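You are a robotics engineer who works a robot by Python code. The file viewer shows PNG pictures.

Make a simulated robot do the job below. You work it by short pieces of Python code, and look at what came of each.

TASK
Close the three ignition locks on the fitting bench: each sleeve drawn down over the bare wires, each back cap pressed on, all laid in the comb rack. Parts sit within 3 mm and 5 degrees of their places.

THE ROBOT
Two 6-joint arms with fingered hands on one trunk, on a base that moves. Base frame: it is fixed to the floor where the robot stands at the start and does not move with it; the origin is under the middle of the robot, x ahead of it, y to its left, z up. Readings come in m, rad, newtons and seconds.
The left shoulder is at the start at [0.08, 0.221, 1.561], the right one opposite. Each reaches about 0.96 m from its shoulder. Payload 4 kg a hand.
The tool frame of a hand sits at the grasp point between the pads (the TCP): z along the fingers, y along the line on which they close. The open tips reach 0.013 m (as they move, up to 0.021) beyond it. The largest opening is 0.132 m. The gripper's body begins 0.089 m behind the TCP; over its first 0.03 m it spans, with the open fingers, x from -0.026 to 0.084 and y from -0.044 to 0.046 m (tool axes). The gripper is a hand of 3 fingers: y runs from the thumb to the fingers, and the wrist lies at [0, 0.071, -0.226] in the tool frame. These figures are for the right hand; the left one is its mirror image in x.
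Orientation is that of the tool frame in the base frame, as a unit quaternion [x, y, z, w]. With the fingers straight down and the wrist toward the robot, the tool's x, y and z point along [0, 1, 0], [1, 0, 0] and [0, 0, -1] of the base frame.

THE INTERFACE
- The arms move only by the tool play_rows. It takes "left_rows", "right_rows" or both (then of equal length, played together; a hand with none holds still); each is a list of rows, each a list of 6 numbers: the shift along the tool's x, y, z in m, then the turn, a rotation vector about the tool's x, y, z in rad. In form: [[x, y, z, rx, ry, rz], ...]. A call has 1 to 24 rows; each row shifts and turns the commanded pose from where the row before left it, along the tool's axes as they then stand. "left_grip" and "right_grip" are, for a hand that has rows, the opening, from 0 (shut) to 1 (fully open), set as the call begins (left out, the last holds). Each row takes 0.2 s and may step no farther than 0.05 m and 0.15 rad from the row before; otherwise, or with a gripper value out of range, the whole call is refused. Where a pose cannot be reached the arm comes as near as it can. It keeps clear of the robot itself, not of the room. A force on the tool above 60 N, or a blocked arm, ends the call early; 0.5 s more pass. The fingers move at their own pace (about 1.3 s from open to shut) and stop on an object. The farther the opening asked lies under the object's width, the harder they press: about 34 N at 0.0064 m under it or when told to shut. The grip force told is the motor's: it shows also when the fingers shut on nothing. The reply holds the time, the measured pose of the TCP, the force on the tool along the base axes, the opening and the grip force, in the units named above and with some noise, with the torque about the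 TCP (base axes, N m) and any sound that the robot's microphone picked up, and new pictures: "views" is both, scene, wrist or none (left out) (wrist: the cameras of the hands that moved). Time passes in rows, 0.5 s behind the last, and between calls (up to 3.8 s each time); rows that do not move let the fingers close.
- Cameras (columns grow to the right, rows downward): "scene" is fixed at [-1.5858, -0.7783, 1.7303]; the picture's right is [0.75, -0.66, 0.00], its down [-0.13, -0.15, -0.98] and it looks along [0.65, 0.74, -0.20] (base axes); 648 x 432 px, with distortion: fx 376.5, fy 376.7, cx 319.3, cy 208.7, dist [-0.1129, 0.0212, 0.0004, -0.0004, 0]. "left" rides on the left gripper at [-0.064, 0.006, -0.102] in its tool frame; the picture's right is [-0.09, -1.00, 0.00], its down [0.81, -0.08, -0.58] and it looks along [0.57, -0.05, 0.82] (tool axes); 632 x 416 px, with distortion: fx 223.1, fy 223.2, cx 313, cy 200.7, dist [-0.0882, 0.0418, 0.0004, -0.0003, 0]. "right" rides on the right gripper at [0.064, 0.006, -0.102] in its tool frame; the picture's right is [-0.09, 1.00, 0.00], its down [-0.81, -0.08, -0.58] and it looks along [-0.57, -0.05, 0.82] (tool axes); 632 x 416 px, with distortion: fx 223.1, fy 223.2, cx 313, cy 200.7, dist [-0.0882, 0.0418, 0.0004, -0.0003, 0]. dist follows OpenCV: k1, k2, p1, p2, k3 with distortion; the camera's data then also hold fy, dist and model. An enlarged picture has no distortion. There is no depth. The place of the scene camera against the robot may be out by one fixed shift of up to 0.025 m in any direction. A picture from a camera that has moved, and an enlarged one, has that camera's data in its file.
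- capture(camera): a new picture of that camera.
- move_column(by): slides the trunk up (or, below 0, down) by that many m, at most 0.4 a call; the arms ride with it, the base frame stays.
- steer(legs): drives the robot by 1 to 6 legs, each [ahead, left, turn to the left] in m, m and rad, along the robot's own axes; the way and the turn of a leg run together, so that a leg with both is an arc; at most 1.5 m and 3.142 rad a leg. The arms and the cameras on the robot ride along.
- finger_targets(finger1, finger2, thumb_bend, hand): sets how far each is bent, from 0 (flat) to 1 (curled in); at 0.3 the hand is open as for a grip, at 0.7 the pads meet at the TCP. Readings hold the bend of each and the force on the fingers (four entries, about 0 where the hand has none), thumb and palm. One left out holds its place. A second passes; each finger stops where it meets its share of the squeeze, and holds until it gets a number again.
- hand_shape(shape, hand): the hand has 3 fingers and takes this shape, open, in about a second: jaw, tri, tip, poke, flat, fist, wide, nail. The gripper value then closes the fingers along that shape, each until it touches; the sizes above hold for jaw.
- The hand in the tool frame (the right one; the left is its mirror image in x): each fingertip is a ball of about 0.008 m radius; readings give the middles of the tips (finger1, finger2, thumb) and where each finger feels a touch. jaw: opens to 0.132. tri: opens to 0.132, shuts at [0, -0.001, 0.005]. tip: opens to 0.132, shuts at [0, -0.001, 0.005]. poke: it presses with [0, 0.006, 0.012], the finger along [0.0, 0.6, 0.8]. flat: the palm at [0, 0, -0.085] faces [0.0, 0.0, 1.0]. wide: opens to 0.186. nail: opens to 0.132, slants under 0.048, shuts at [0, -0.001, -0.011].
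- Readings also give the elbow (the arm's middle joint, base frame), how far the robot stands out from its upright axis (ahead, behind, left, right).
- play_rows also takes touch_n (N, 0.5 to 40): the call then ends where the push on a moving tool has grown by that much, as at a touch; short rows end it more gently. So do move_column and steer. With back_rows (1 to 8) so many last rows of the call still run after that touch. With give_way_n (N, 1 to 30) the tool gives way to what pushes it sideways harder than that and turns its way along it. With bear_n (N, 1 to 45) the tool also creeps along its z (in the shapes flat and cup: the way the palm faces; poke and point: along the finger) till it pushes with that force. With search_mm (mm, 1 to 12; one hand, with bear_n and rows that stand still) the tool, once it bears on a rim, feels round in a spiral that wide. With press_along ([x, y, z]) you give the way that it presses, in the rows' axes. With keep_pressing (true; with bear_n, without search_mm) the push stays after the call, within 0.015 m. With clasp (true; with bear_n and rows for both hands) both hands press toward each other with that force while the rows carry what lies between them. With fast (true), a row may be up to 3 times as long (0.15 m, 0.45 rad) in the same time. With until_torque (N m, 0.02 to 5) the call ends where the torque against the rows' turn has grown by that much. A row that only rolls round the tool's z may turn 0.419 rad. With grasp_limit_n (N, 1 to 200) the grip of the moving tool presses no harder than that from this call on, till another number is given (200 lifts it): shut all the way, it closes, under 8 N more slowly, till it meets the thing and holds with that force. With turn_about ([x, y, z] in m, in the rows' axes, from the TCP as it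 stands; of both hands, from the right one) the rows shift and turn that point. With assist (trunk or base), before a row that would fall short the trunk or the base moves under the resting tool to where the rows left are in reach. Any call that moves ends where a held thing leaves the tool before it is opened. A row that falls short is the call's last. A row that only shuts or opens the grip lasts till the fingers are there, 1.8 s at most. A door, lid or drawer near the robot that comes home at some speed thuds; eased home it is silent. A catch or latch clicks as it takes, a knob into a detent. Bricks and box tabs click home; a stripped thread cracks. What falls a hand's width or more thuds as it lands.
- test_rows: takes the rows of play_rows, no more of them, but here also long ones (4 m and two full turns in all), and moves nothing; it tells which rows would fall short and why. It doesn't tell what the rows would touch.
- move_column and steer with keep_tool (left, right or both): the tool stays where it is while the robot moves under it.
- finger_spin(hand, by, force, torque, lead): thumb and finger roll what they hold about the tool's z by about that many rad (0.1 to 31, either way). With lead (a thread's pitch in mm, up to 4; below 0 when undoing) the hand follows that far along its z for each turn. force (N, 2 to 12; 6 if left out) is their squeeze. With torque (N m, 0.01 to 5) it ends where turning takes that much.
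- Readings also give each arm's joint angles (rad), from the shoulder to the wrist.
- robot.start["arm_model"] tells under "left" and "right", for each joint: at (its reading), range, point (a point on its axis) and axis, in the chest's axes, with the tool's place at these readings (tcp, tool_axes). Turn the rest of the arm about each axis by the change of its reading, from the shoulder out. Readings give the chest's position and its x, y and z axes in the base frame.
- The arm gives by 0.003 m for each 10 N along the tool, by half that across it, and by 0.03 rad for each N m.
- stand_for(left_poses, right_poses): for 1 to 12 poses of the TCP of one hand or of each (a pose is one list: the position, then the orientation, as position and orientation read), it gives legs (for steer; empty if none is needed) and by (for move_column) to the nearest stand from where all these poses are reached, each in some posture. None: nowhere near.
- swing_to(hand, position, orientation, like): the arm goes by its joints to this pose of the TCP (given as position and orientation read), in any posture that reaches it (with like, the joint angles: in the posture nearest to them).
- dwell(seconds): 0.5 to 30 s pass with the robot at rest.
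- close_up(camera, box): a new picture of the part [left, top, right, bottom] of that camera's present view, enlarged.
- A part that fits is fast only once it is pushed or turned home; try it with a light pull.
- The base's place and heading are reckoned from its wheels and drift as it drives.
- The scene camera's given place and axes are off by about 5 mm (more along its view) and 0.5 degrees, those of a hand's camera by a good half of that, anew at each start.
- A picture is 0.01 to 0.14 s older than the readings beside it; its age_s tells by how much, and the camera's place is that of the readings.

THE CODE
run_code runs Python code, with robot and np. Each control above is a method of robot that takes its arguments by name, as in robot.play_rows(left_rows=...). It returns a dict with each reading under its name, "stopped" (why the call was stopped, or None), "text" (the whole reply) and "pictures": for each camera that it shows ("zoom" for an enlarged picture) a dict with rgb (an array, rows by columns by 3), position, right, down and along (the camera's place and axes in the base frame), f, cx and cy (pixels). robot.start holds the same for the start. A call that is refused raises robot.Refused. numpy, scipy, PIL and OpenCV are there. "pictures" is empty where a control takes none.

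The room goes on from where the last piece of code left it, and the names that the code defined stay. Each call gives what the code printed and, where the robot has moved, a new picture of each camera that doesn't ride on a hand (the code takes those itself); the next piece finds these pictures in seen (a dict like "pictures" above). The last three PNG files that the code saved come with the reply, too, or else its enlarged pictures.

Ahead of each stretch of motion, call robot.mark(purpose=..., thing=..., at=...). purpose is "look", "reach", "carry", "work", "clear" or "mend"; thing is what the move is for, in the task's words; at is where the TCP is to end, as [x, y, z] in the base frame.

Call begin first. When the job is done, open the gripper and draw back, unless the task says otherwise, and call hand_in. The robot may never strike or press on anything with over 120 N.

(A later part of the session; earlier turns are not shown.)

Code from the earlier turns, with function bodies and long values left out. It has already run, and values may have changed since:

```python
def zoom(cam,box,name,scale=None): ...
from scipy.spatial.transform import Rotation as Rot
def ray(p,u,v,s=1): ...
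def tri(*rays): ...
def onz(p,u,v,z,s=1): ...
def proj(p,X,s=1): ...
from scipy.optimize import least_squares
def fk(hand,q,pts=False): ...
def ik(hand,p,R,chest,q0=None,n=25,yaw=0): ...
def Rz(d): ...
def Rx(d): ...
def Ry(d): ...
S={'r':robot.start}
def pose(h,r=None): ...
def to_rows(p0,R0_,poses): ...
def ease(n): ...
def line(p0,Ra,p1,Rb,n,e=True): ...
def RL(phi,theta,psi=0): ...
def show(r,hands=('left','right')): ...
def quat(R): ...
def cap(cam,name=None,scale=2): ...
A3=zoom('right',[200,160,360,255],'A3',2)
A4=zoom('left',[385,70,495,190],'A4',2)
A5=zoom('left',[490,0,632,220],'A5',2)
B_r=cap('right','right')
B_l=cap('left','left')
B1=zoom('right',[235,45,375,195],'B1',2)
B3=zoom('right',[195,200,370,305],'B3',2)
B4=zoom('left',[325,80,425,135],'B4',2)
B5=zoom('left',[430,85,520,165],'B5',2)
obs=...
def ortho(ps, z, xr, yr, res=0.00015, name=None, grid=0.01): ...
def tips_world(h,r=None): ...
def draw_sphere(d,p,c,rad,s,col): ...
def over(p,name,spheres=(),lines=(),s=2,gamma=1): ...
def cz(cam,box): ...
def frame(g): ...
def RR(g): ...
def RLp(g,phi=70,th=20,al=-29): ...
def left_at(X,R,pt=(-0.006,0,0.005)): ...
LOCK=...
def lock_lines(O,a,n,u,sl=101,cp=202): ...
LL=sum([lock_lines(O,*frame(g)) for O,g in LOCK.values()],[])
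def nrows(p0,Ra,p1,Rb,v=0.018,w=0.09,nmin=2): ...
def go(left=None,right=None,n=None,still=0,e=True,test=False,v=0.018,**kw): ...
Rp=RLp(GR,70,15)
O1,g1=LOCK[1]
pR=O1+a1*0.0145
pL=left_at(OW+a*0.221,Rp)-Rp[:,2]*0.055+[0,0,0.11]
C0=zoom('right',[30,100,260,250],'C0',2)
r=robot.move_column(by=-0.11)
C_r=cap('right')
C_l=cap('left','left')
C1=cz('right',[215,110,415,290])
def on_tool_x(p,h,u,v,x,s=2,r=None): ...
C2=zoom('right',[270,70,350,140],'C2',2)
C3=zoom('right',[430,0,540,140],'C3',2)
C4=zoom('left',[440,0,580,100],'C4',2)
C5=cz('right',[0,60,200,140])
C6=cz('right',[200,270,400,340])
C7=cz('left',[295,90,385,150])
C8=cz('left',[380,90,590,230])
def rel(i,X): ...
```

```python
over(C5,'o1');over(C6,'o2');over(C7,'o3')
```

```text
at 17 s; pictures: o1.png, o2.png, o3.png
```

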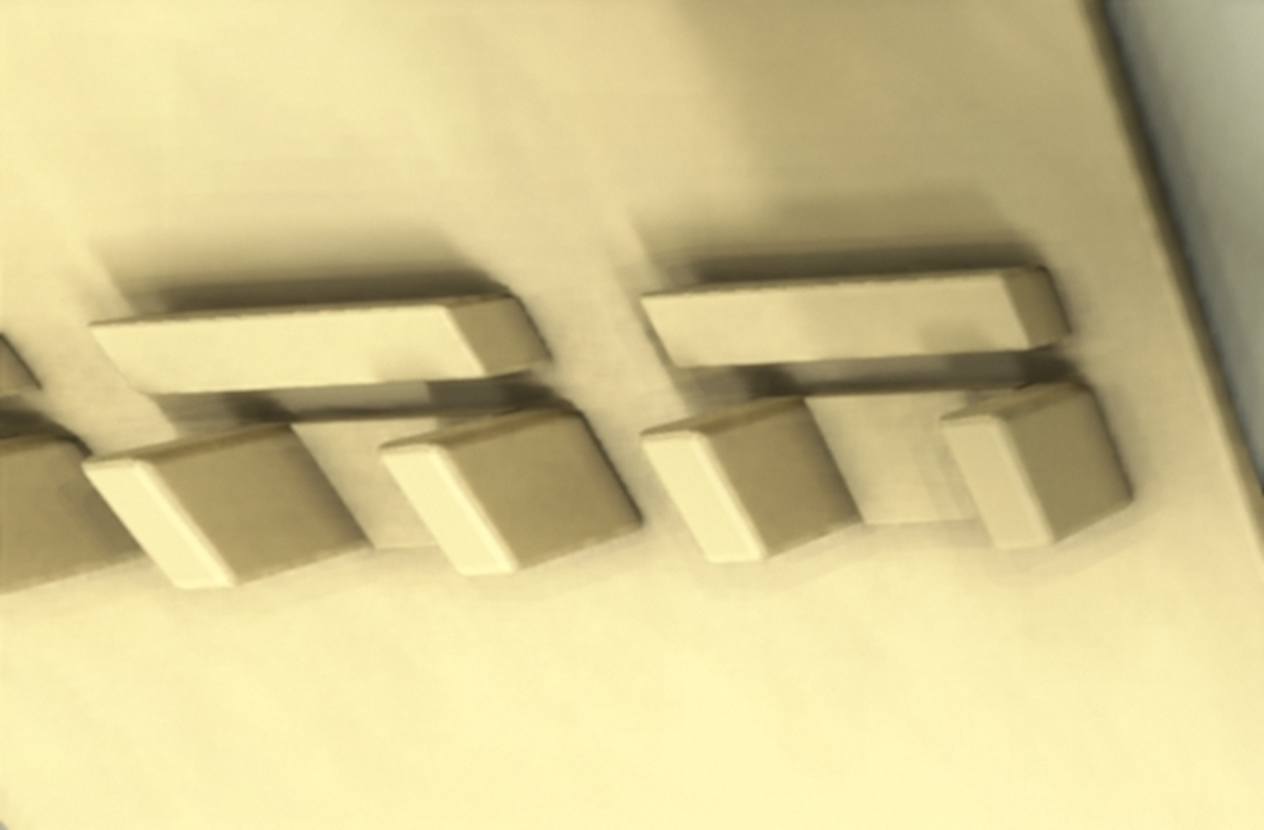

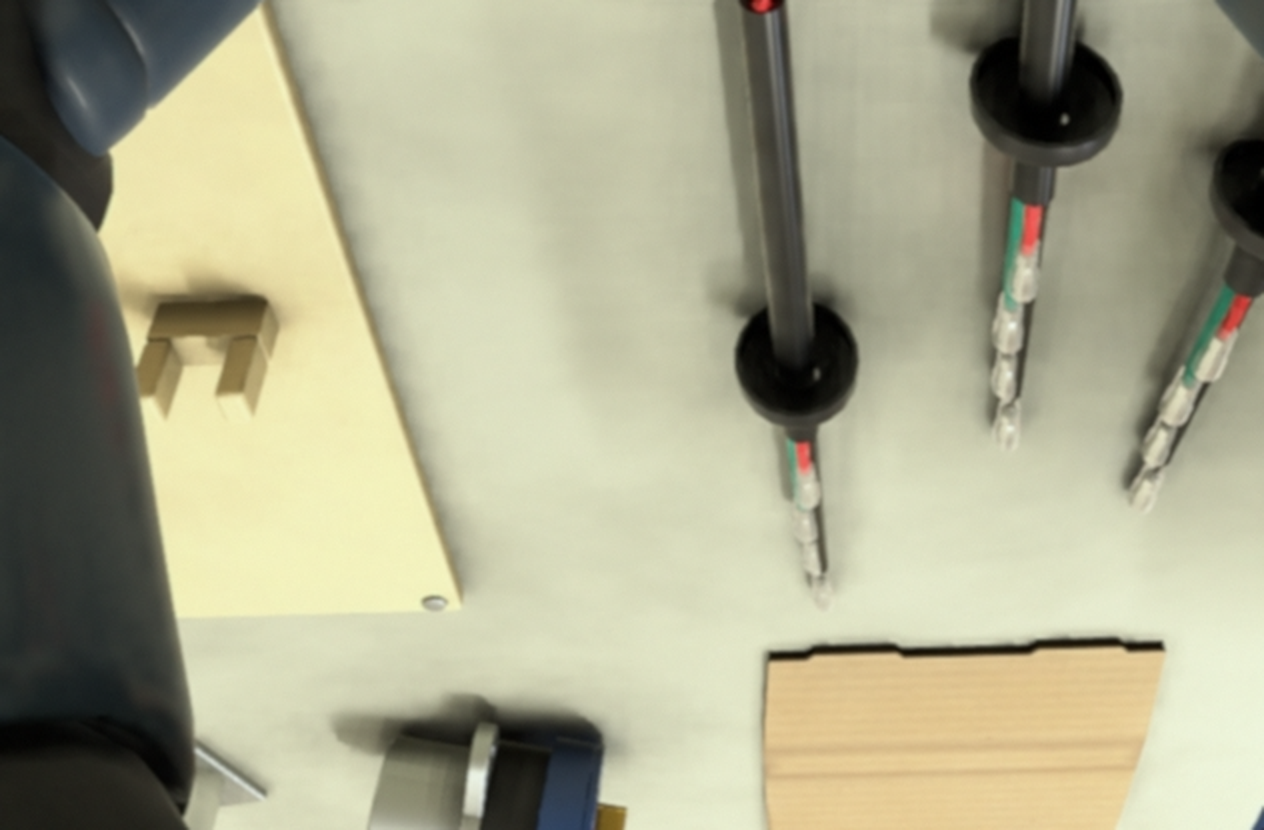

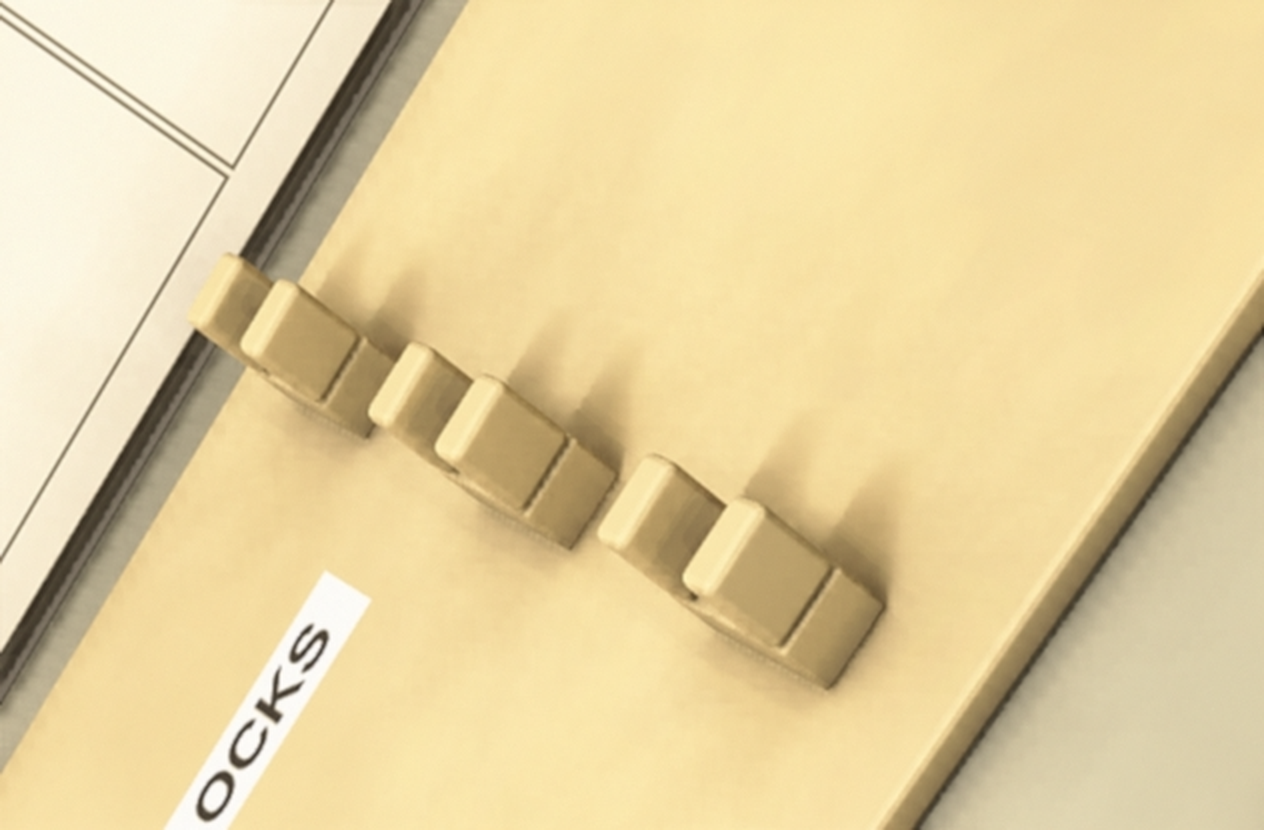

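```python
C9=cz('left',[270,160,350,230]);over(C9,'o1');over(A4,'o2');over(C0,'o3')
```

```text
at 17 s; pictures: o1.png, o2.png, o3.png
```

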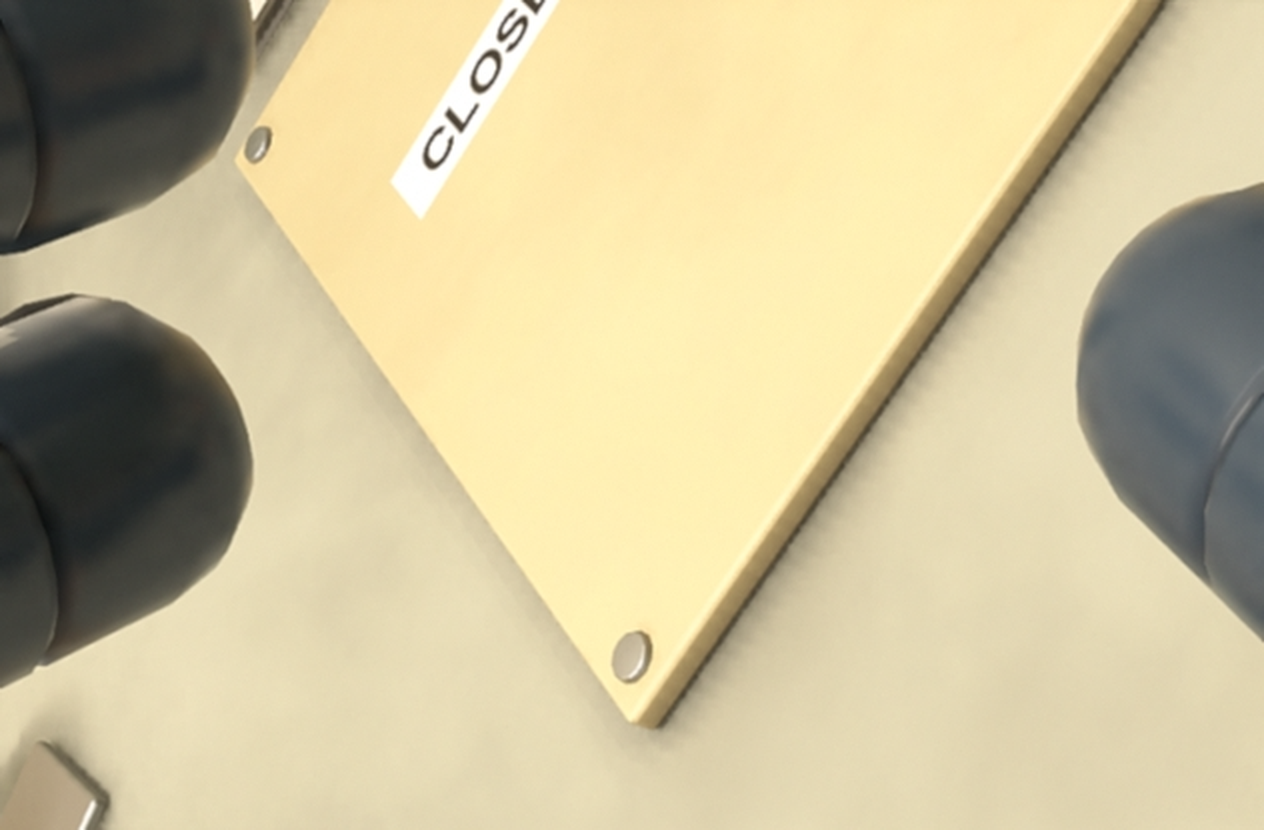

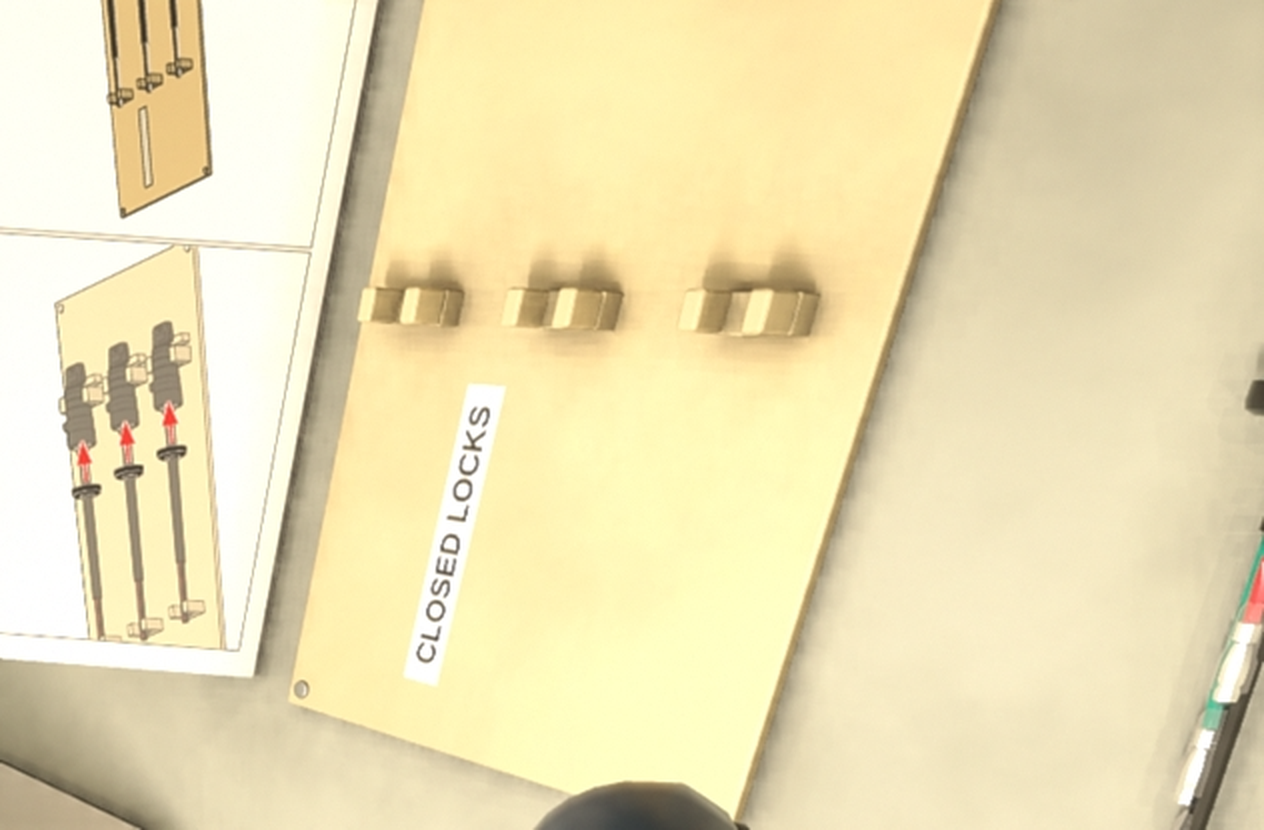

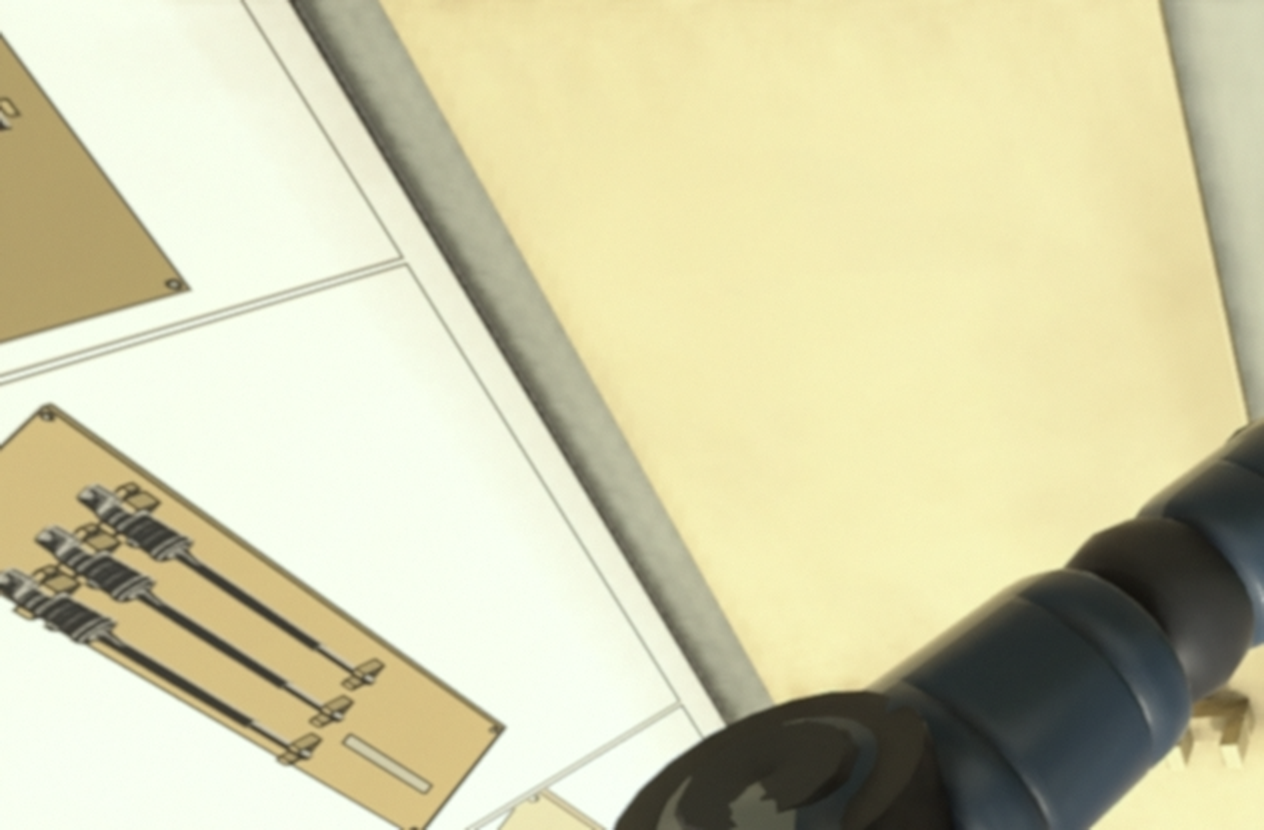

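```python
def add(k,*o): obs.setdefault(k,[]).extend(o)
add('tN1',(C5,998,482));add('tN2',(C5,703,496));add('tM1',(C5,450,509));add('tM2',(C5,160,524))
add('sNa',(C5,642,296));add('sNb',(C5,1002,271));add('sNc',(C5,1029,350));add('sNd',(C5,675,367))
add('fN1',(C6,234,404),(C7,720,546),(A4,755,311));add('fN2',(C7,634,499),(A4,694,311));add('fM1',(C7,468,416),(A4,563,309));add('fM2',(C7,398,380),(A4,515,308))
add('fF1',(C7,268,317),(A4,410,306));add('fF2',(C7,212,289),(A4,368,305))
add('screwNL',(C6,434,603),(C9,630,656));add('screwFL',(A3,218,722),(C9,257,144),(A4,301,689))
add('lab1',(C7,326,571),(A4,468,384),(B4,364,571),(A3,214,480));add('lab2',(C7,371,599),(A4,506,386),(B4,421,575),(A3,251,475))
add('lab3',(C9,390,183),(A4,402,680),(A3,315,680),(B3,190,715));add('lab4',(C9,421,218),(A4,436,686),(A3,351,675),(B3,228,710))
add('sl1front',(C4,344,664),(C1,657,592));add('sl2rear',(C8,631,338),(B3,910,270),(C6,1029,194));add('sl3rear',(C8,812,668),(B3,1102,336))
add('k3a',(B1,817,228),(C3,702,122));add('k3b',(B1,876,223),(C3,835,125));add('k1a',(B1,363,550),(C2,528,568));add('k1b',(B1,410,540),(C2,733,555))
def camof(p): return p.get('cam') or ('left' if any(p is q for q in [A4,A5,B4,B5,B_l,C4,C7,C8,C9,C_l]) else 'right')
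def adj(p,m,v=np.zeros(6)):
    Rc=np.stack([p['right'],p['down'],p['along']],1).astype(float)
    U,_,Vt=np.linalg.svd(Rc);Rc=U@Vt
    R2=Rc@Rot.from_rotvec(m[3:]+v[3:]).as_matrix()
    q=dict(p);q['position']=np.array(p['position'])+Rc@(m[:3]+v[:3]);q['right'],q['down'],q['along']=R2.T
    return q
def rackpt(k,w):
    x,y,g,zt,pit,ht,L,hf=w[:8];A_,N_,U_=frame(g)
    i='NMF'.index(k[1]);sg=-1 if k[2]=='1' else 1
    return np.array([x,y,zt])+N_*(i*pit+sg*(ht if k[0]=='t' else hf))+A_*(0 if k[0]=='t' else L)
def run_ba():
    global MOUNT,RACK,FREE
    isr=lambda k:len(k)==3 and k[0] in 'tf' and k[1] in 'NMF'
    free=[k for k in obs if not isr(k)]
    vk=lambda p:tuple(np.round(p['position'],4))
    views=sorted({vk(p) for v in obs.values() for p,_,_ in v})
    X0=[tri(*[ray(p,u,w,2) for p,u,w in obs[k]])[0] for k in free]
    x0=np.r_[np.zeros(12),[0.905,0.019,4.3,0.8235,0.052,0.014,0.214,0.0085],np.zeros(6*len(views)),np.ravel(X0)]
    def res(x,det=False):
        M={'left':x[:6],'right':x[6:12]};w=x[12:20];V=x[20:20+6*len(views)].reshape(-1,6);X=x[20+6*len(views):].reshape(-1,3)
        out=[];cache={};dd=[]
        for k,v in obs.items():
            Xk=rackpt(k,w) if isr(k) else X[free.index(k)]
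            for p,u,vv in v:
                if id(p) not in cache: cache[id(p)]=adj(p,M[camof(p)],V[views.index(vk(p))])
                e=(proj(cache[id(p)],Xk,2)[0]-[u,vv]);dist=np.linalg.norm(Xk-p['position'])
                sig=np.hypot(1.5,0.0003/dist*2*p['f']*(3 if k.startswith('sl') else 1));out+=list(e/sig);dd.append((k,np.round(e,1)))
        for h in M: out+=list(M[h][:3]/0.002)+list(M[h][3:]/0.005)
        out+=list((V[:,:3]/0.0004).ravel())+list((V[:,3:]/0.0012).ravel())
        zs=[X[free.index(k)][2] for k in free if k.startswith('screw')];out+=list((np.array(zs)-np.mean(zs))/0.0002)
        zs=[X[free.index(k)][2] for k in free if k.startswith('lab')];out+=list((np.array(zs)-np.mean(zs))/0.0002)
        return dd if det else np.array(out)
    s=least_squares(res,x0,x_scale='jac',loss='soft_l1')
    x=s.x;MOUNT={'left':x[:6],'right':x[6:12]};RACK=x[12:20];FREE=dict(zip(free,x[20+6*len(views):].reshape(-1,3)))
    cov=np.linalg.inv(s.jac.T@s.jac);sd=np.sqrt(np.diag(cov))
    print('rms',np.sqrt(np.mean(s.fun**2)));print(MOUNT);print('sd',sd[:12]);print('rack',RACK,sd[12:20])
    print([(k,e.tolist()) for k,e in res(x,True) if np.abs(e).max()>6])
run_ba()
for k,v in FREE.items(): print(k,v)
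```

```text
rms 0.5682864799215828
{'left': array([-0.0006,  0.0001,  0.0003,  0.0032, -0.0038, -0.0022]), 'right': array([ 0.0007,  0.0022, -0.0045,  0.0065,  0.0021,  0.0008])}
sd [0.0014 0.0014 0.0016 0.0032 0.0028 0.003  0.0016 0.0016 0.0017 0.0019 0.0027 0.0032]
rack [0.9038 0.0171 4.1963 0.826  0.052  0.0139 0.2142 0.0082] [0.0018 0.0014 0.1951 0.0016 0.0002 0.0001 0.0007 0.0001]
[]
screwNR [ 0.8897 -0.0653  0.8075]
screwFR [ 1.0385 -0.0538  0.8075]
screwNL [0.8562 0.3531 0.8075]
sNa [0.9209 0.0027 0.8187]
sNb [ 0.8879 -0.0004  0.8176]
sNc [0.8874 0.0058 0.8184]
sNd [0.9217 0.0087 0.8177]
sl1rear [0.7706 0.2591 0.8136]
sl1front [0.7856 0.1329 0.8135]
keyhole1 [0.7997 0.0162 0.8156]
keyhole2 [ 0.7617 -0.0632  0.8131]
keyhole3 [ 0.6957 -0.0393  0.8247]
sl2front [0.7488 0.0526 0.816 ]
sl3front [0.6931 0.0777 0.8169]
screwFL [1.004  0.3643 0.8075]
lab1 [0.9714 0.2578 0.8064]
lab2 [0.9585 0.2567 0.8064]
lab3 [0.9646 0.3482 0.8064]
lab4 [0.9518 0.3466 0.8065]
sl2rear [0.7354 0.1809 0.8132]
sl3rear [0.6914 0.2066 0.8132]
k3a [ 0.7003 -0.0343  0.8172]
k3b [ 0.689  -0.0344  0.8186]
k1a [0.8045 0.021  0.8166]
k1b [0.7929 0.0194 0.8183]
at 17 s; pictures: none, as the robot has not moved
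```

```python
HF=[((260,408),(991,403),0.023),((309,321),(940,319),0.021),((885,368),(368,363),0.006),((783,791),(470,774),0.012),((437,771),(820,756),-0.02)]
HFX=[on_tool_x(B_r,'right',*b,x,r=S['B']) for _,b,x in HF];print(np.array(HFX))
def toolcam(h):
    p={'left':B_l,'right':B_r}[h];s=1 if h=='right' else -1
    rt=np.array([-0.0925,0.9957*s,0.0]);al=np.array([-0.5729*s,-0.0532,0.8179]);rt/=np.linalg.norm(rt);al-=rt*(al@rt);al/=np.linalg.norm(al)
    q=dict(p);q['position']=np.array([0.064*s,0.006,-0.102]);q['right'],q['along'],q['down']=rt,al,np.cross(al,rt);return q
TC={h:toolcam(h) for h in ('left','right')}
for h in TC:
    pt,R=pose(h,S['B']);p={'left':B_l,'right':B_r}[h]
    print(h,R.T@(p['position']-pt),R.T@p['right'],R.T@p['along'],'|',TC[h]['right'],TC[h]['along'],TC[h]['down'])
def run_ba(st=0.0013,sv=0.0006,sr=0.002):
    global MOUNT,RACK,FREE
    isr=lambda k:len(k)==3 and k[0] in 'tf' and k[1] in 'NMF'
    free=[k for k in obs if not isr(k)]
    vk=lambda p:tuple(np.round(p['position'],4))
    views=sorted({vk(p) for v in obs.values() for p,_,_ in v})
    X0=[tri(*[ray(p,u,w,2) for p,u,w in obs[k]])[0] for k in free]
    x0=np.r_[np.zeros(12),[0.905,0.019,4.3,0.8235,0.052,0.014,0.214,0.0085],np.zeros(6*len(views)),np.ravel(X0)]
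    def res(x,det=False):
        M={'left':x[:6],'right':x[6:12]};w=x[12:20];V=x[20:20+6*len(views)].reshape(-1,6);X=x[20+6*len(views):].reshape(-1,3)
        out=[];cache={};dd=[]
        for k,v in obs.items():
            Xk=rackpt(k,w) if isr(k) else X[free.index(k)]
            for p,u,vv in v:
                if id(p) not in cache: cache[id(p)]=adj(p,M[camof(p)],V[views.index(vk(p))])
                e=(proj(cache[id(p)],Xk,2)[0]-[u,vv]);dist=np.linalg.norm(Xk-p['position'])
                sig=np.hypot(1.5,0.0003/dist*2*p['f']*(3 if k.startswith('sl') else 1));out+=list(e/sig);dd.append((k,np.round(e,1)))
        cl,cr=adj(TC['left'],M['left']),adj(TC['right'],M['right'])
        for (ul,ur,_),Xh in zip(HF,HFX):
            el=proj(cl,Xh*[-1,1,1],2)[0]-ul;er=proj(cr,Xh,2)[0]-ur
            out+=list((el*[-1,1]-er)/2.0);dd.append(('hand',np.round(el*[-1,1]-er,1)))
        for h in M: out+=list(M[h][:3]/st)+list(M[h][3:]/0.005)
        out+=list((V[:,:3]/sv).ravel())+list((V[:,3:]/sr).ravel())
        zs=[X[free.index(k)][2] for k in free if k.startswith('screw')];out+=list((np.array(zs)-np.mean(zs))/0.0002)
        zs=[X[free.index(k)][2] for k in free if k.startswith('lab')];out+=list((np.array(zs)-np.mean(zs))/0.0002)
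        return dd if det else np.array(out)
    s=least_squares(res,x0,x_scale='jac',loss='soft_l1')
    x=s.x;MOUNT={'left':x[:6],'right':x[6:12]};RACK=x[12:20];FREE=dict(zip(free,x[20+6*len(views):].reshape(-1,3)))
    cov=np.linalg.inv(s.jac.T@s.jac);sd=np.sqrt(np.diag(cov))
    print('rms',np.sqrt(np.mean(s.fun**2)));print(MOUNT);print('sd',sd[:12]);print('rack',RACK,sd[12:20])
    print([(k,e.tolist()) for k,e in res(x,True) if np.abs(e).max()>6 or k=='hand'])
    for v,e in zip(views,x[20:20+6*len(views)].reshape(-1,6)): print(np.array(v),e)
run_ba()
for k,v in FREE.items(): print(k,v)
```

```text
[[ 0.023   0.056  -0.0514]
 [ 0.021   0.0672 -0.0202]
 [ 0.006  -0.0762  0.0105]
 [ 0.012  -0.0135 -0.0891]
 [-0.02    0.0283 -0.0801]]
left [-0.0627  0.0071 -0.1019] [-0.093  -0.9956 -0.0004] [ 0.5721 -0.0538  0.8184] | [-0.0925 -0.9957  0.    ] [ 0.5729 -0.0532  0.8179] [ 0.8144 -0.0757 -0.5754]
right [ 0.0635  0.0064 -0.1022] [-0.0921  0.9957 -0.0001] [-0.5721 -0.0529  0.8184] | [-0.0925  0.9957  0.    ] [-0.5729 -0.0532  0.8179] [-0.8144 -0.0757 -0.5754]
rms 0.6243212448332145
{'left': array([-0.0004,  0.0003, -0.    , -0.0002, -0.0001, -0.0027]), 'right': array([-0.    ,  0.002 , -0.0006,  0.0066,  0.0039, -0.0022])}
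sd [0.0007 0.001  0.0009 0.0029 0.0022 0.0025 0.0008 0.0011 0.0009 0.0021 0.0027 0.0024]
rack [0.9034 0.019  4.4047 0.8243 0.0517 0.0138 0.2131 0.0081] [0.001  0.0012 0.1607 0.0011 0.0002 0.0001 0.0006 0.0001]
[('hand', [1.7, 1.8]), ('hand', [-1.2, 0.8]), ('hand', [-0.4, -1.1]), ('hand', [-1.5, 0.2]), ('hand', [5.8, -5.9])]
[0.6366 0.2399 1.0044] [-0.0001  0.0005  0.0004 -0.0015 -0.0011 -0.0008]
[0.6427 0.2304 1.2041] [-0.      0.      0.0002  0.0001 -0.0002 -0.0001]
[0.6436 0.2318 1.0462] [ 0.0003 -0.0003  0.      0.001   0.0016  0.0007]
[ 0.7248 -0.067   1.2311] [-0.      0.0003  0.0002 -0.0001 -0.     -0.0009]
[ 0.7259 -0.0666  1.0728] [-0.0003 -0.0001 -0.0003 -0.0003  0.001   0.0008]
[ 0.7996 -0.0162  0.9608] [ 0.001  -0.     -0.0012  0.0016 -0.0003 -0.    ]
screwNR [ 0.8899 -0.063   0.8055]
screwFR [ 1.0381 -0.051   0.8055]
screwNL [0.8551 0.354  0.8055]
sNa [0.9206 0.0047 0.817 ]
sNb [0.8878 0.0015 0.8158]
sNc [0.8873 0.0077 0.8166]
sNd [0.9214 0.0107 0.816 ]
sl1rear [0.7698 0.2597 0.8116]
sl1front [0.7852 0.1333 0.8124]
keyhole1 [0.7999 0.0177 0.814 ]
keyhole2 [ 0.7621 -0.0614  0.813 ]
keyhole3 [ 0.6964 -0.0378  0.8217]
sl2front [0.749  0.0539 0.8141]
sl3front [0.6935 0.0787 0.8149]
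screwFL [1.0022 0.3654 0.8054]
lab1 [0.9699 0.2588 0.8045]
lab2 [0.9572 0.2577 0.8046]
lab3 [0.9629 0.3491 0.8046]
lab4 [0.9501 0.3476 0.8046]
sl2rear [0.735  0.181  0.8117]
sl3rear [0.6908 0.2066 0.8114]
k3a [ 0.7011 -0.0329  0.8157]
k3b [ 0.6899 -0.033   0.817 ]
k1a [0.8045 0.0224 0.8153]
k1b [0.793  0.0208 0.817 ]
at 17 s; pictures: none, as the robot has not moved
```

```python
def fix(p,cam=None):
    cam=cam or camof(p);q=adj(p,MOUNT[cam]);q['cam']=cam;return q
def cz(cam,box): 
    p=robot.close_up(camera=cam,box=[int(round(b)) for b in box])['pictures']['zoom']
    return fix(p,cam) if cam in MOUNT else p
def height(p,ref,zref,pt):
    X=onz(p,*ref,zref,2);o,d=ray(p,*pt,2)
    return tri((X,np.array([0,0,1.])),(o,d))
c5=fix(C5);c7=fix(C7)
print('tooth bottom',height(c5,(1056,543),0.8243,(1133,497)),height(c5,(1003,418),0.8243,(1075,383)))
print('saddle',height(c5,(767,557),0.8243,(862,523)),height(c5,(703,432),0.8243,(806,398)),height(c5,(238,584),0.8243,(374,547)))
print('stop top',height(c5,(1071,335),0.8045,(1029,350)),height(c5,(552,360),0.8045,(488,377)))
print('fork floor',height(c7,(828,690),0.8045,(783,646)),height(c7,(828,690),0.8045,(706,594)))
# lock fit from silhouettes: points on the axis
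LOCK={1:(np.array([0.7986,0.0332,0.8115]),7.2),2:(np.array([0.7606,-0.0460,0.8115]),6.4),3:(np.array([0.6955,-0.0218,0.8115]),1.05)}
LL=sum([lock_lines(O,*frame(g)) for O,g in LOCK.values()],[])
over(fix(C1,'right'),'o1',lines=LL,spheres=[(c,0.008) for c in tips_world('right')],gamma=0.7);over(fix(B1),'o2',lines=LL,gamma=0.7);over(fix(C8),'o3',lines=LL,gamma=0.7)
```

```text
tooth bottom (array([0.8865, 0.0236, 0.8089]), [0.0003, 0.0003]) (array([0.8875, 0.0127, 0.8112]), [0.0004, 0.0004])
saddle (array([0.9139, 0.0262, 0.8109]), [0.0001, 0.0001]) (array([0.9147, 0.015 , 0.8104]), [0.0002, 0.0002]) (array([0.965 , 0.0305, 0.8106]), [0.0001, 0.0001])
stop top (array([0.8904, 0.0093, 0.8122]), [0.0001, 0.0001]) (array([0.9428, 0.0135, 0.8122]), [0.0002, 0.0002])
fork floor (array([0.8769, 0.2339, 0.8125]), [0.0003, 0.0003]) (array([0.8769, 0.2342, 0.824 ]), [0.0, 0.0])
at 17 s; pictures: o1.png, o2.png, o3.png
```

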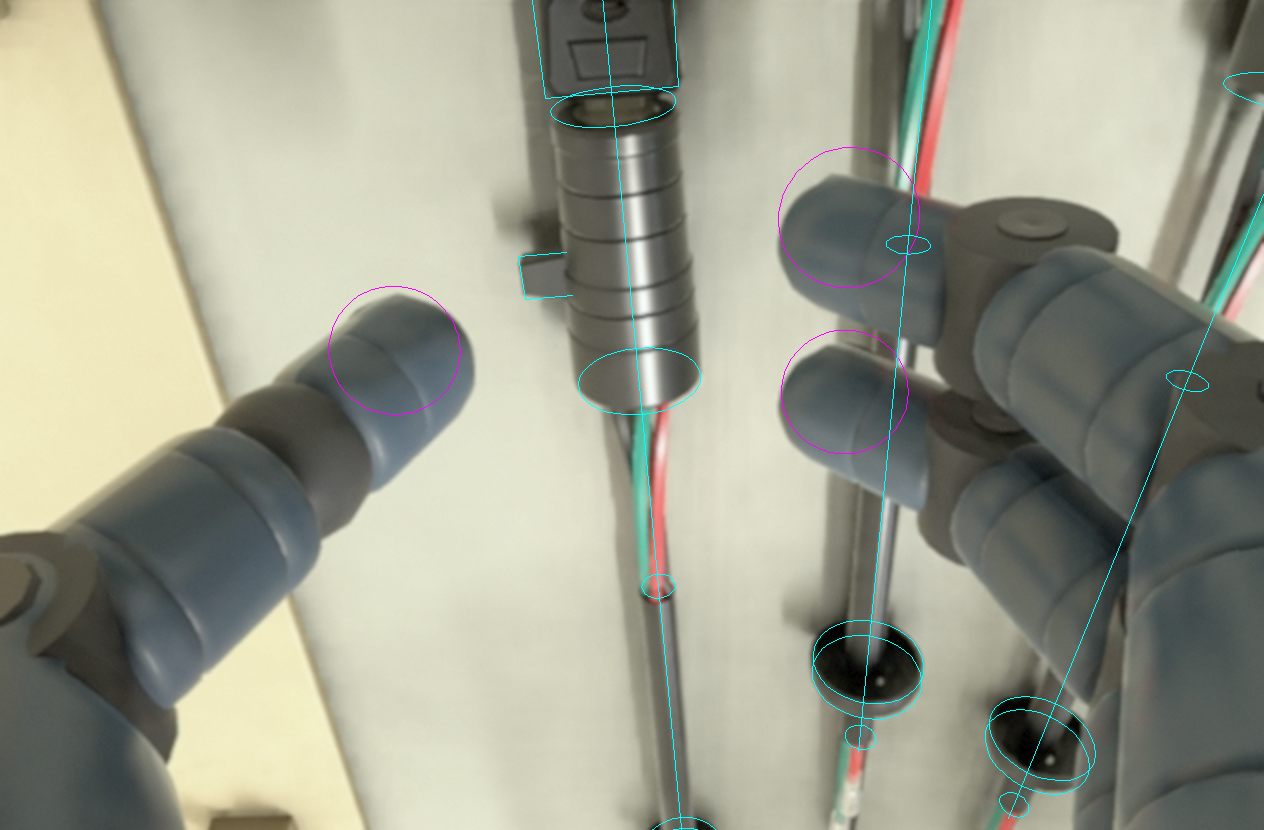

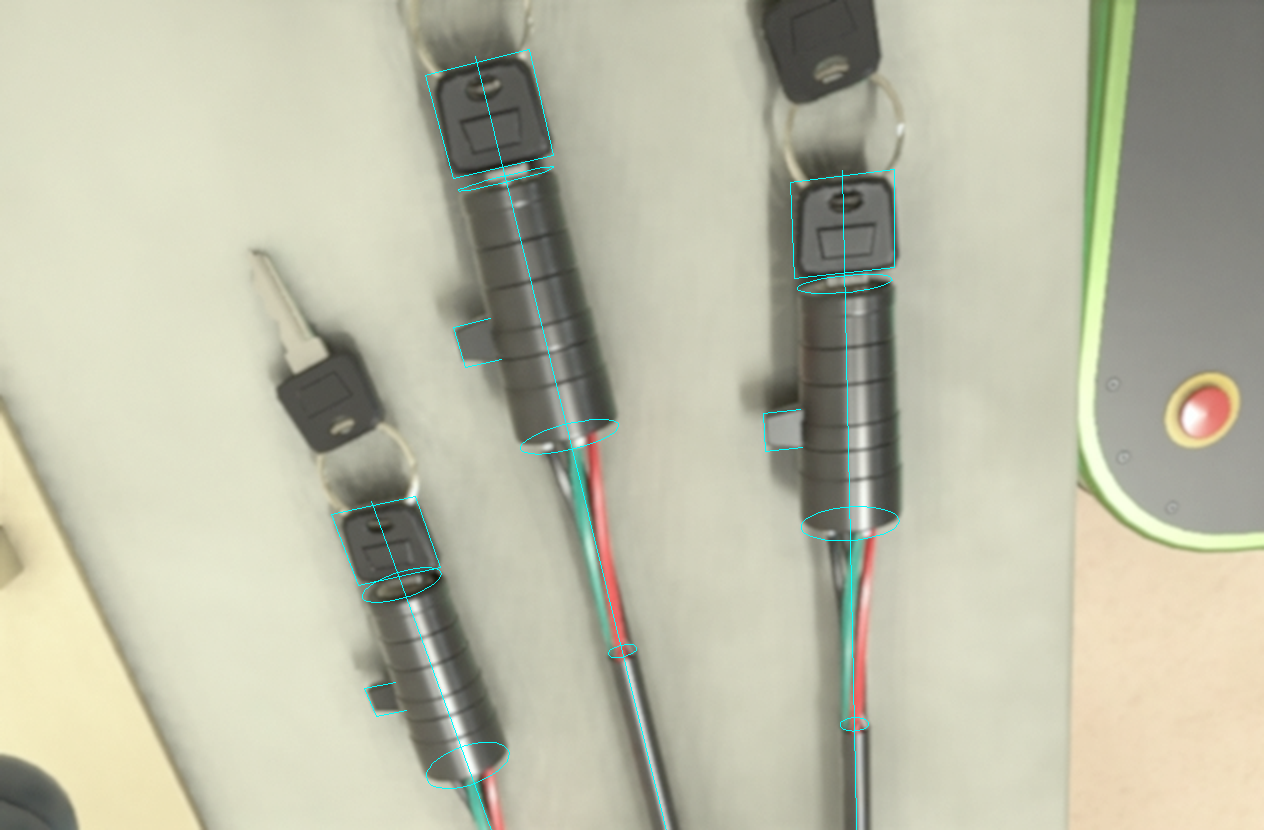

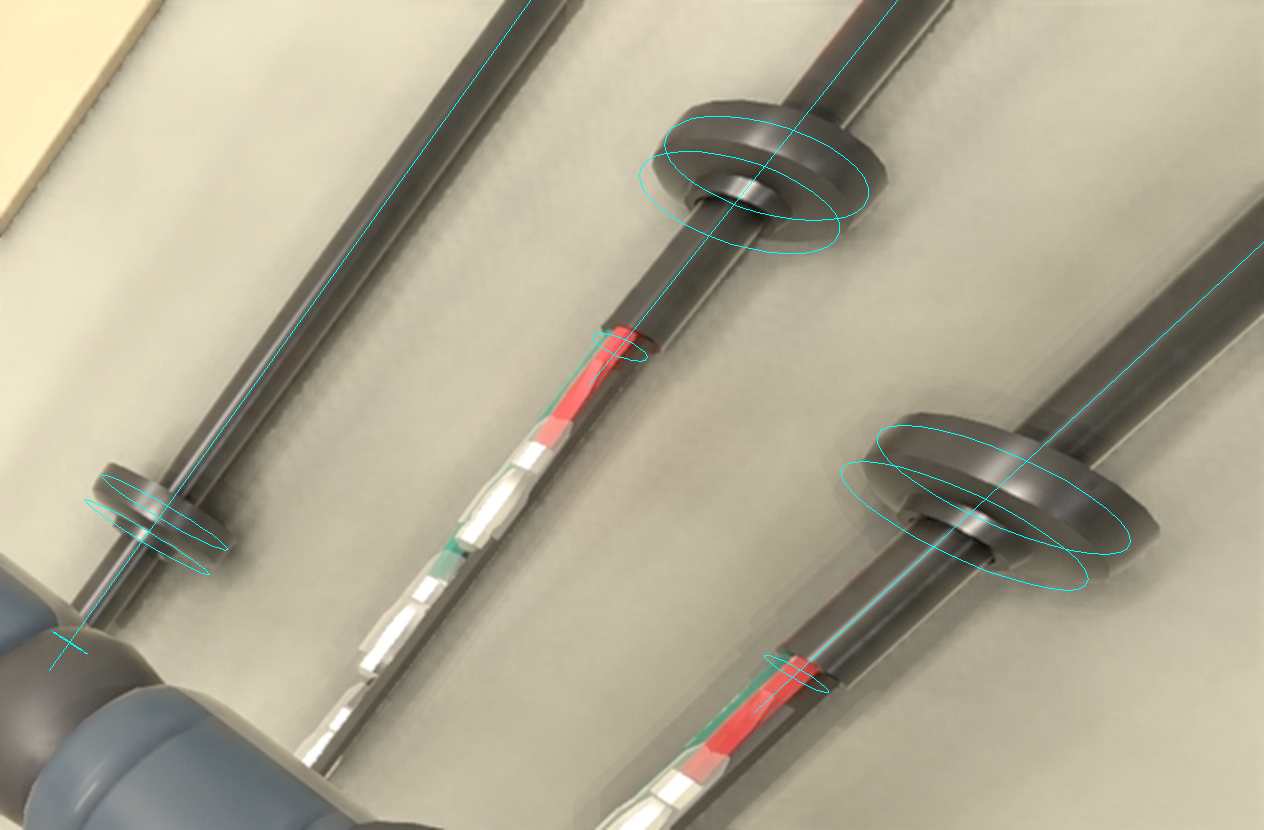

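```python
O1,g1=LOCK[1];a1,n1,_=frame(g1)
pG=O1+a1*0.0148+[0,0,0.004]
robot.mark(purpose='reach',thing='far ignition lock',at=[float(v) for v in pG])
r=go(right=(pG,RR(g1)),n=5,touch_n=5)
D1=cz('right',[225,110,405,260])
over(D1,'o1',lines=LL,spheres=[(c,0.008) for c in tips_world('right')],gamma=0.7)
print([rel(1,t) for t in tips_world('right')])
D2=cz('left',[430,0,580,100]);over(D2,'o2',lines=LL,spheres=[(c,0.008) for c in tips_world('right')],gamma=0.7)
```

```text
t 18.8 stopped: None
  left [0.728  0.2716 0.9287] F [0.2, -0.1, 0.2] T [0.0, 0.0, 0.01] gap 0.0397 grip 0.1 q [0.393, -0.3, 0.0, 2.389, 0.665, -1.733, -0.009]
  right [0.7981 0.0467 0.815 ] F [-0.1, -0.1, 0.1] T [0.0, -0.02, 0.01] gap 0.0379 grip 0.0 q [-0.504, 0.251, 0.0, 1.728, -0.251, -1.323, -2.784]
  | right joints allow a turn about the tool's z of: [1.396, -0.175]
[array([  1.2, -26.3,  -2.1]), array([ 25.1, -26.6,  -1.6]), array([13.5, 29.7, -0.9])]
at 19 s; pictures: scene, o1.png, o2.png
```

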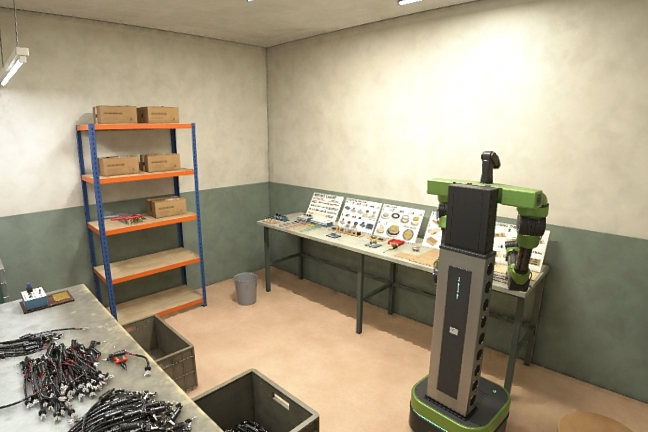

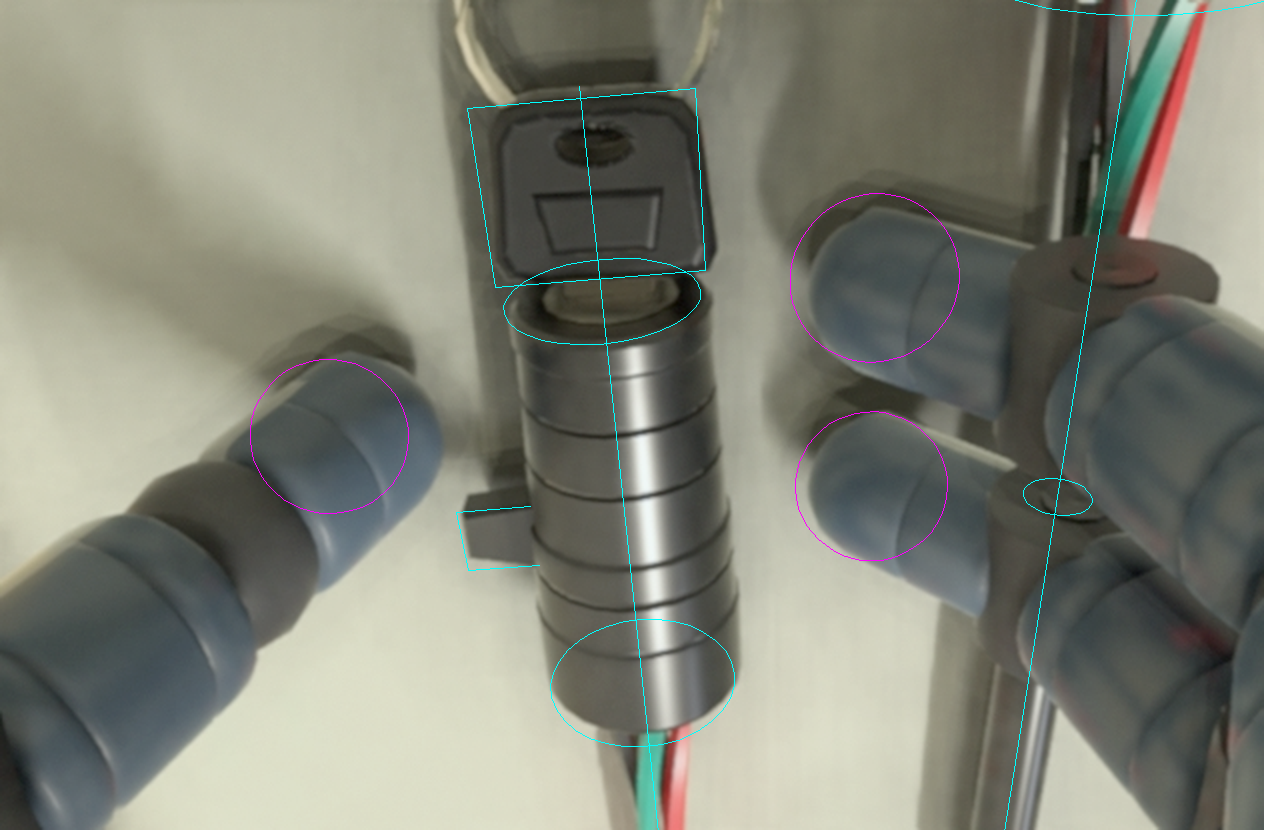

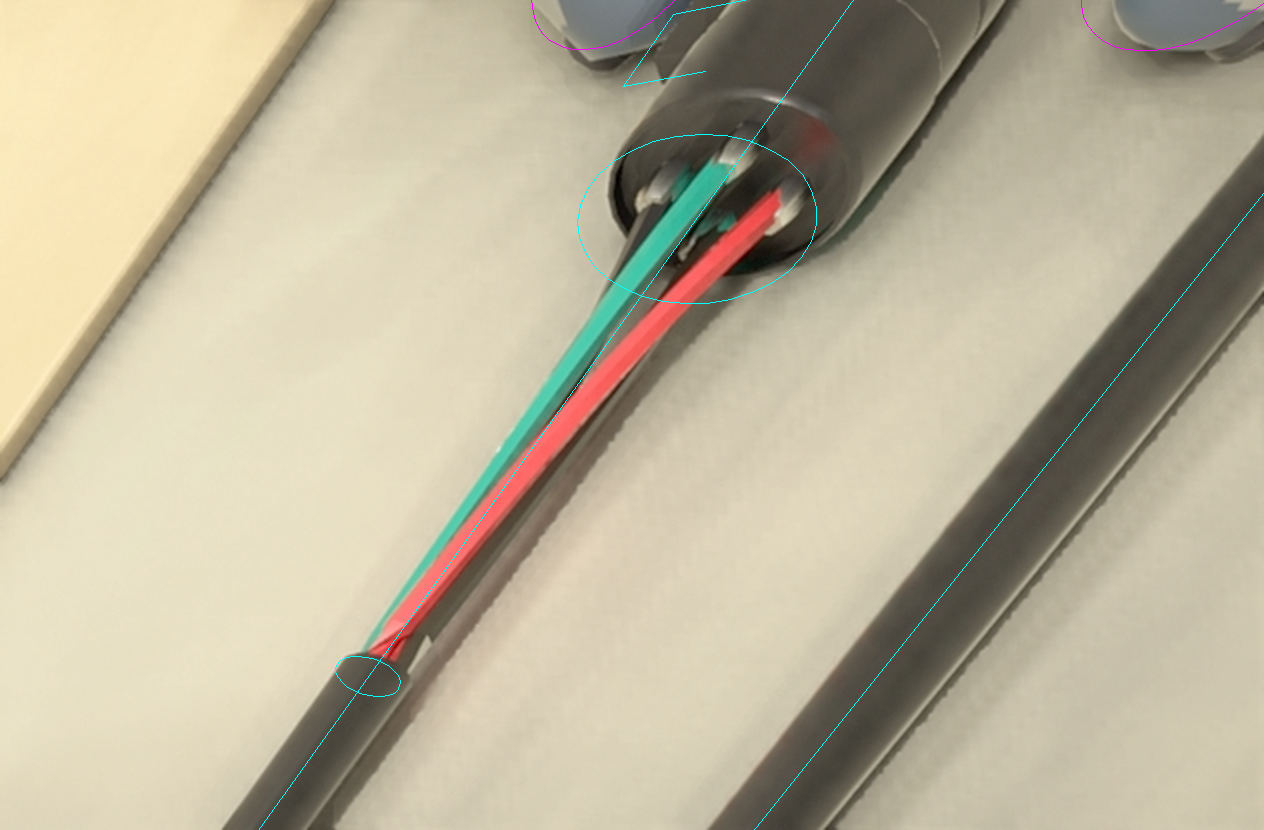

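```python
def shift_rows(h,dv,n=1):
    p,R=pose(h);return [[float(x) for x in np.r_[R.T@np.array(dv)/n,0,0,0]]]*n
Z=[[0.]*6]
r=robot.play_rows(right_rows=shift_rows('right',a1*0.0015-n1*0.001)+Z*3,right_grip=0.0);show(r,['right'])
print(r['right_bend'],r['right_finger forces'],r['right_fingertips'])
print([rel(1,t) for t in tips_world('right')])
D1=cz('right',[225,110,405,260])
over(D1,'o1',lines=LL,spheres=[(c,0.008) for c in tips_world('right')],gamma=0.7)
```

```text
t 20.1 stopped: None
  right [0.7966 0.0479 0.8148] F [0.7, 0.2, 0.1] T [0.03, 0.0, 0.0] gap 0.0187 grip 28.9 q [-0.508, 0.253, 0.0, 1.728, -0.253, -1.325, -2.779]
  | left_mean force: [-0.18, -0.19, 0.0] | right_mean force: [-0.06, -0.01, 0.26] | right_touch: [[0.0111, 0.0062, 0.0051], -, [0.0003, -0.0129, 0.005]] | right joints allow a turn about the tool's z of: [1.396, -0.175]
[0.67, 0.63, 0.63] [1.8, 0.1, 0.0, 0.0, 1.8, 0.0] [[0.0112, 0.0127, 0.0065], [-0.0127, 0.0185, 0.0054], [0.0005, -0.0209, 0.0038]]
[array([  3.6, -12.8,  -3.2]), array([ 27.5, -18.6,  -2.1]), array([14.3, 20.8, -0.5])]
at 20 s; pictures: scene, o1.png
```

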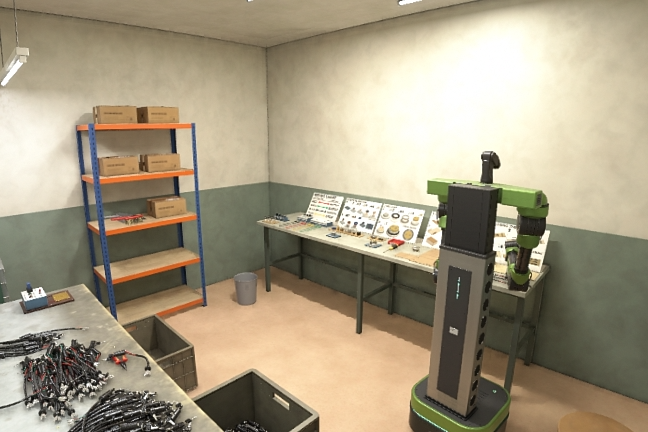

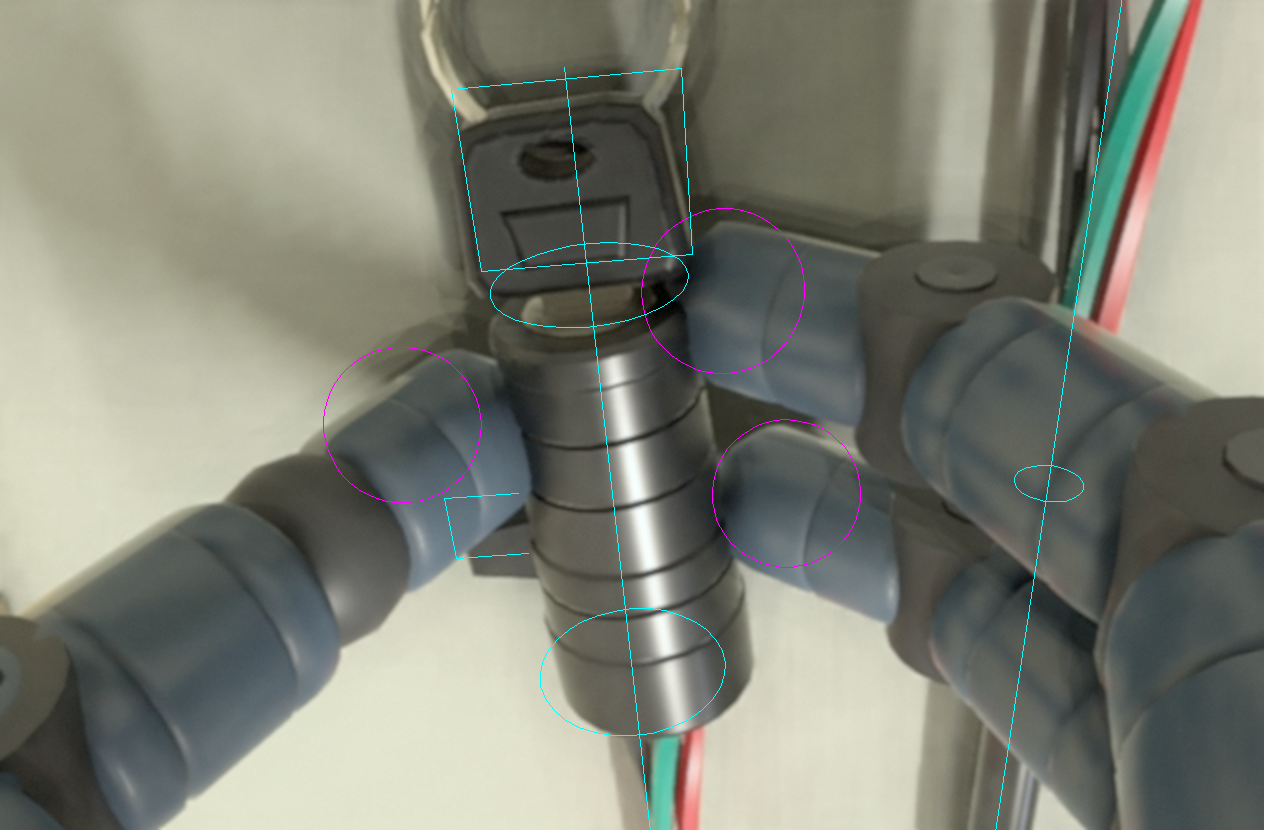

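```python
r=robot.capture(camera='right');print(r.keys());print(r['text'])
D1=cz('right',[225,110,405,260])
over(D1,'o1',lines=LL,gamma=0.7)
over(fix(r['pictures']['right'],'right'),'o2',lines=LL)
over(fix(cap('left'),'left'),'o3',lines=LL)
```

```text
dict_keys(['stopped', 'text', 'taken', 'pictures'])
taken
at 20 s; pictures: o1.png, o2.png, o3.png
```

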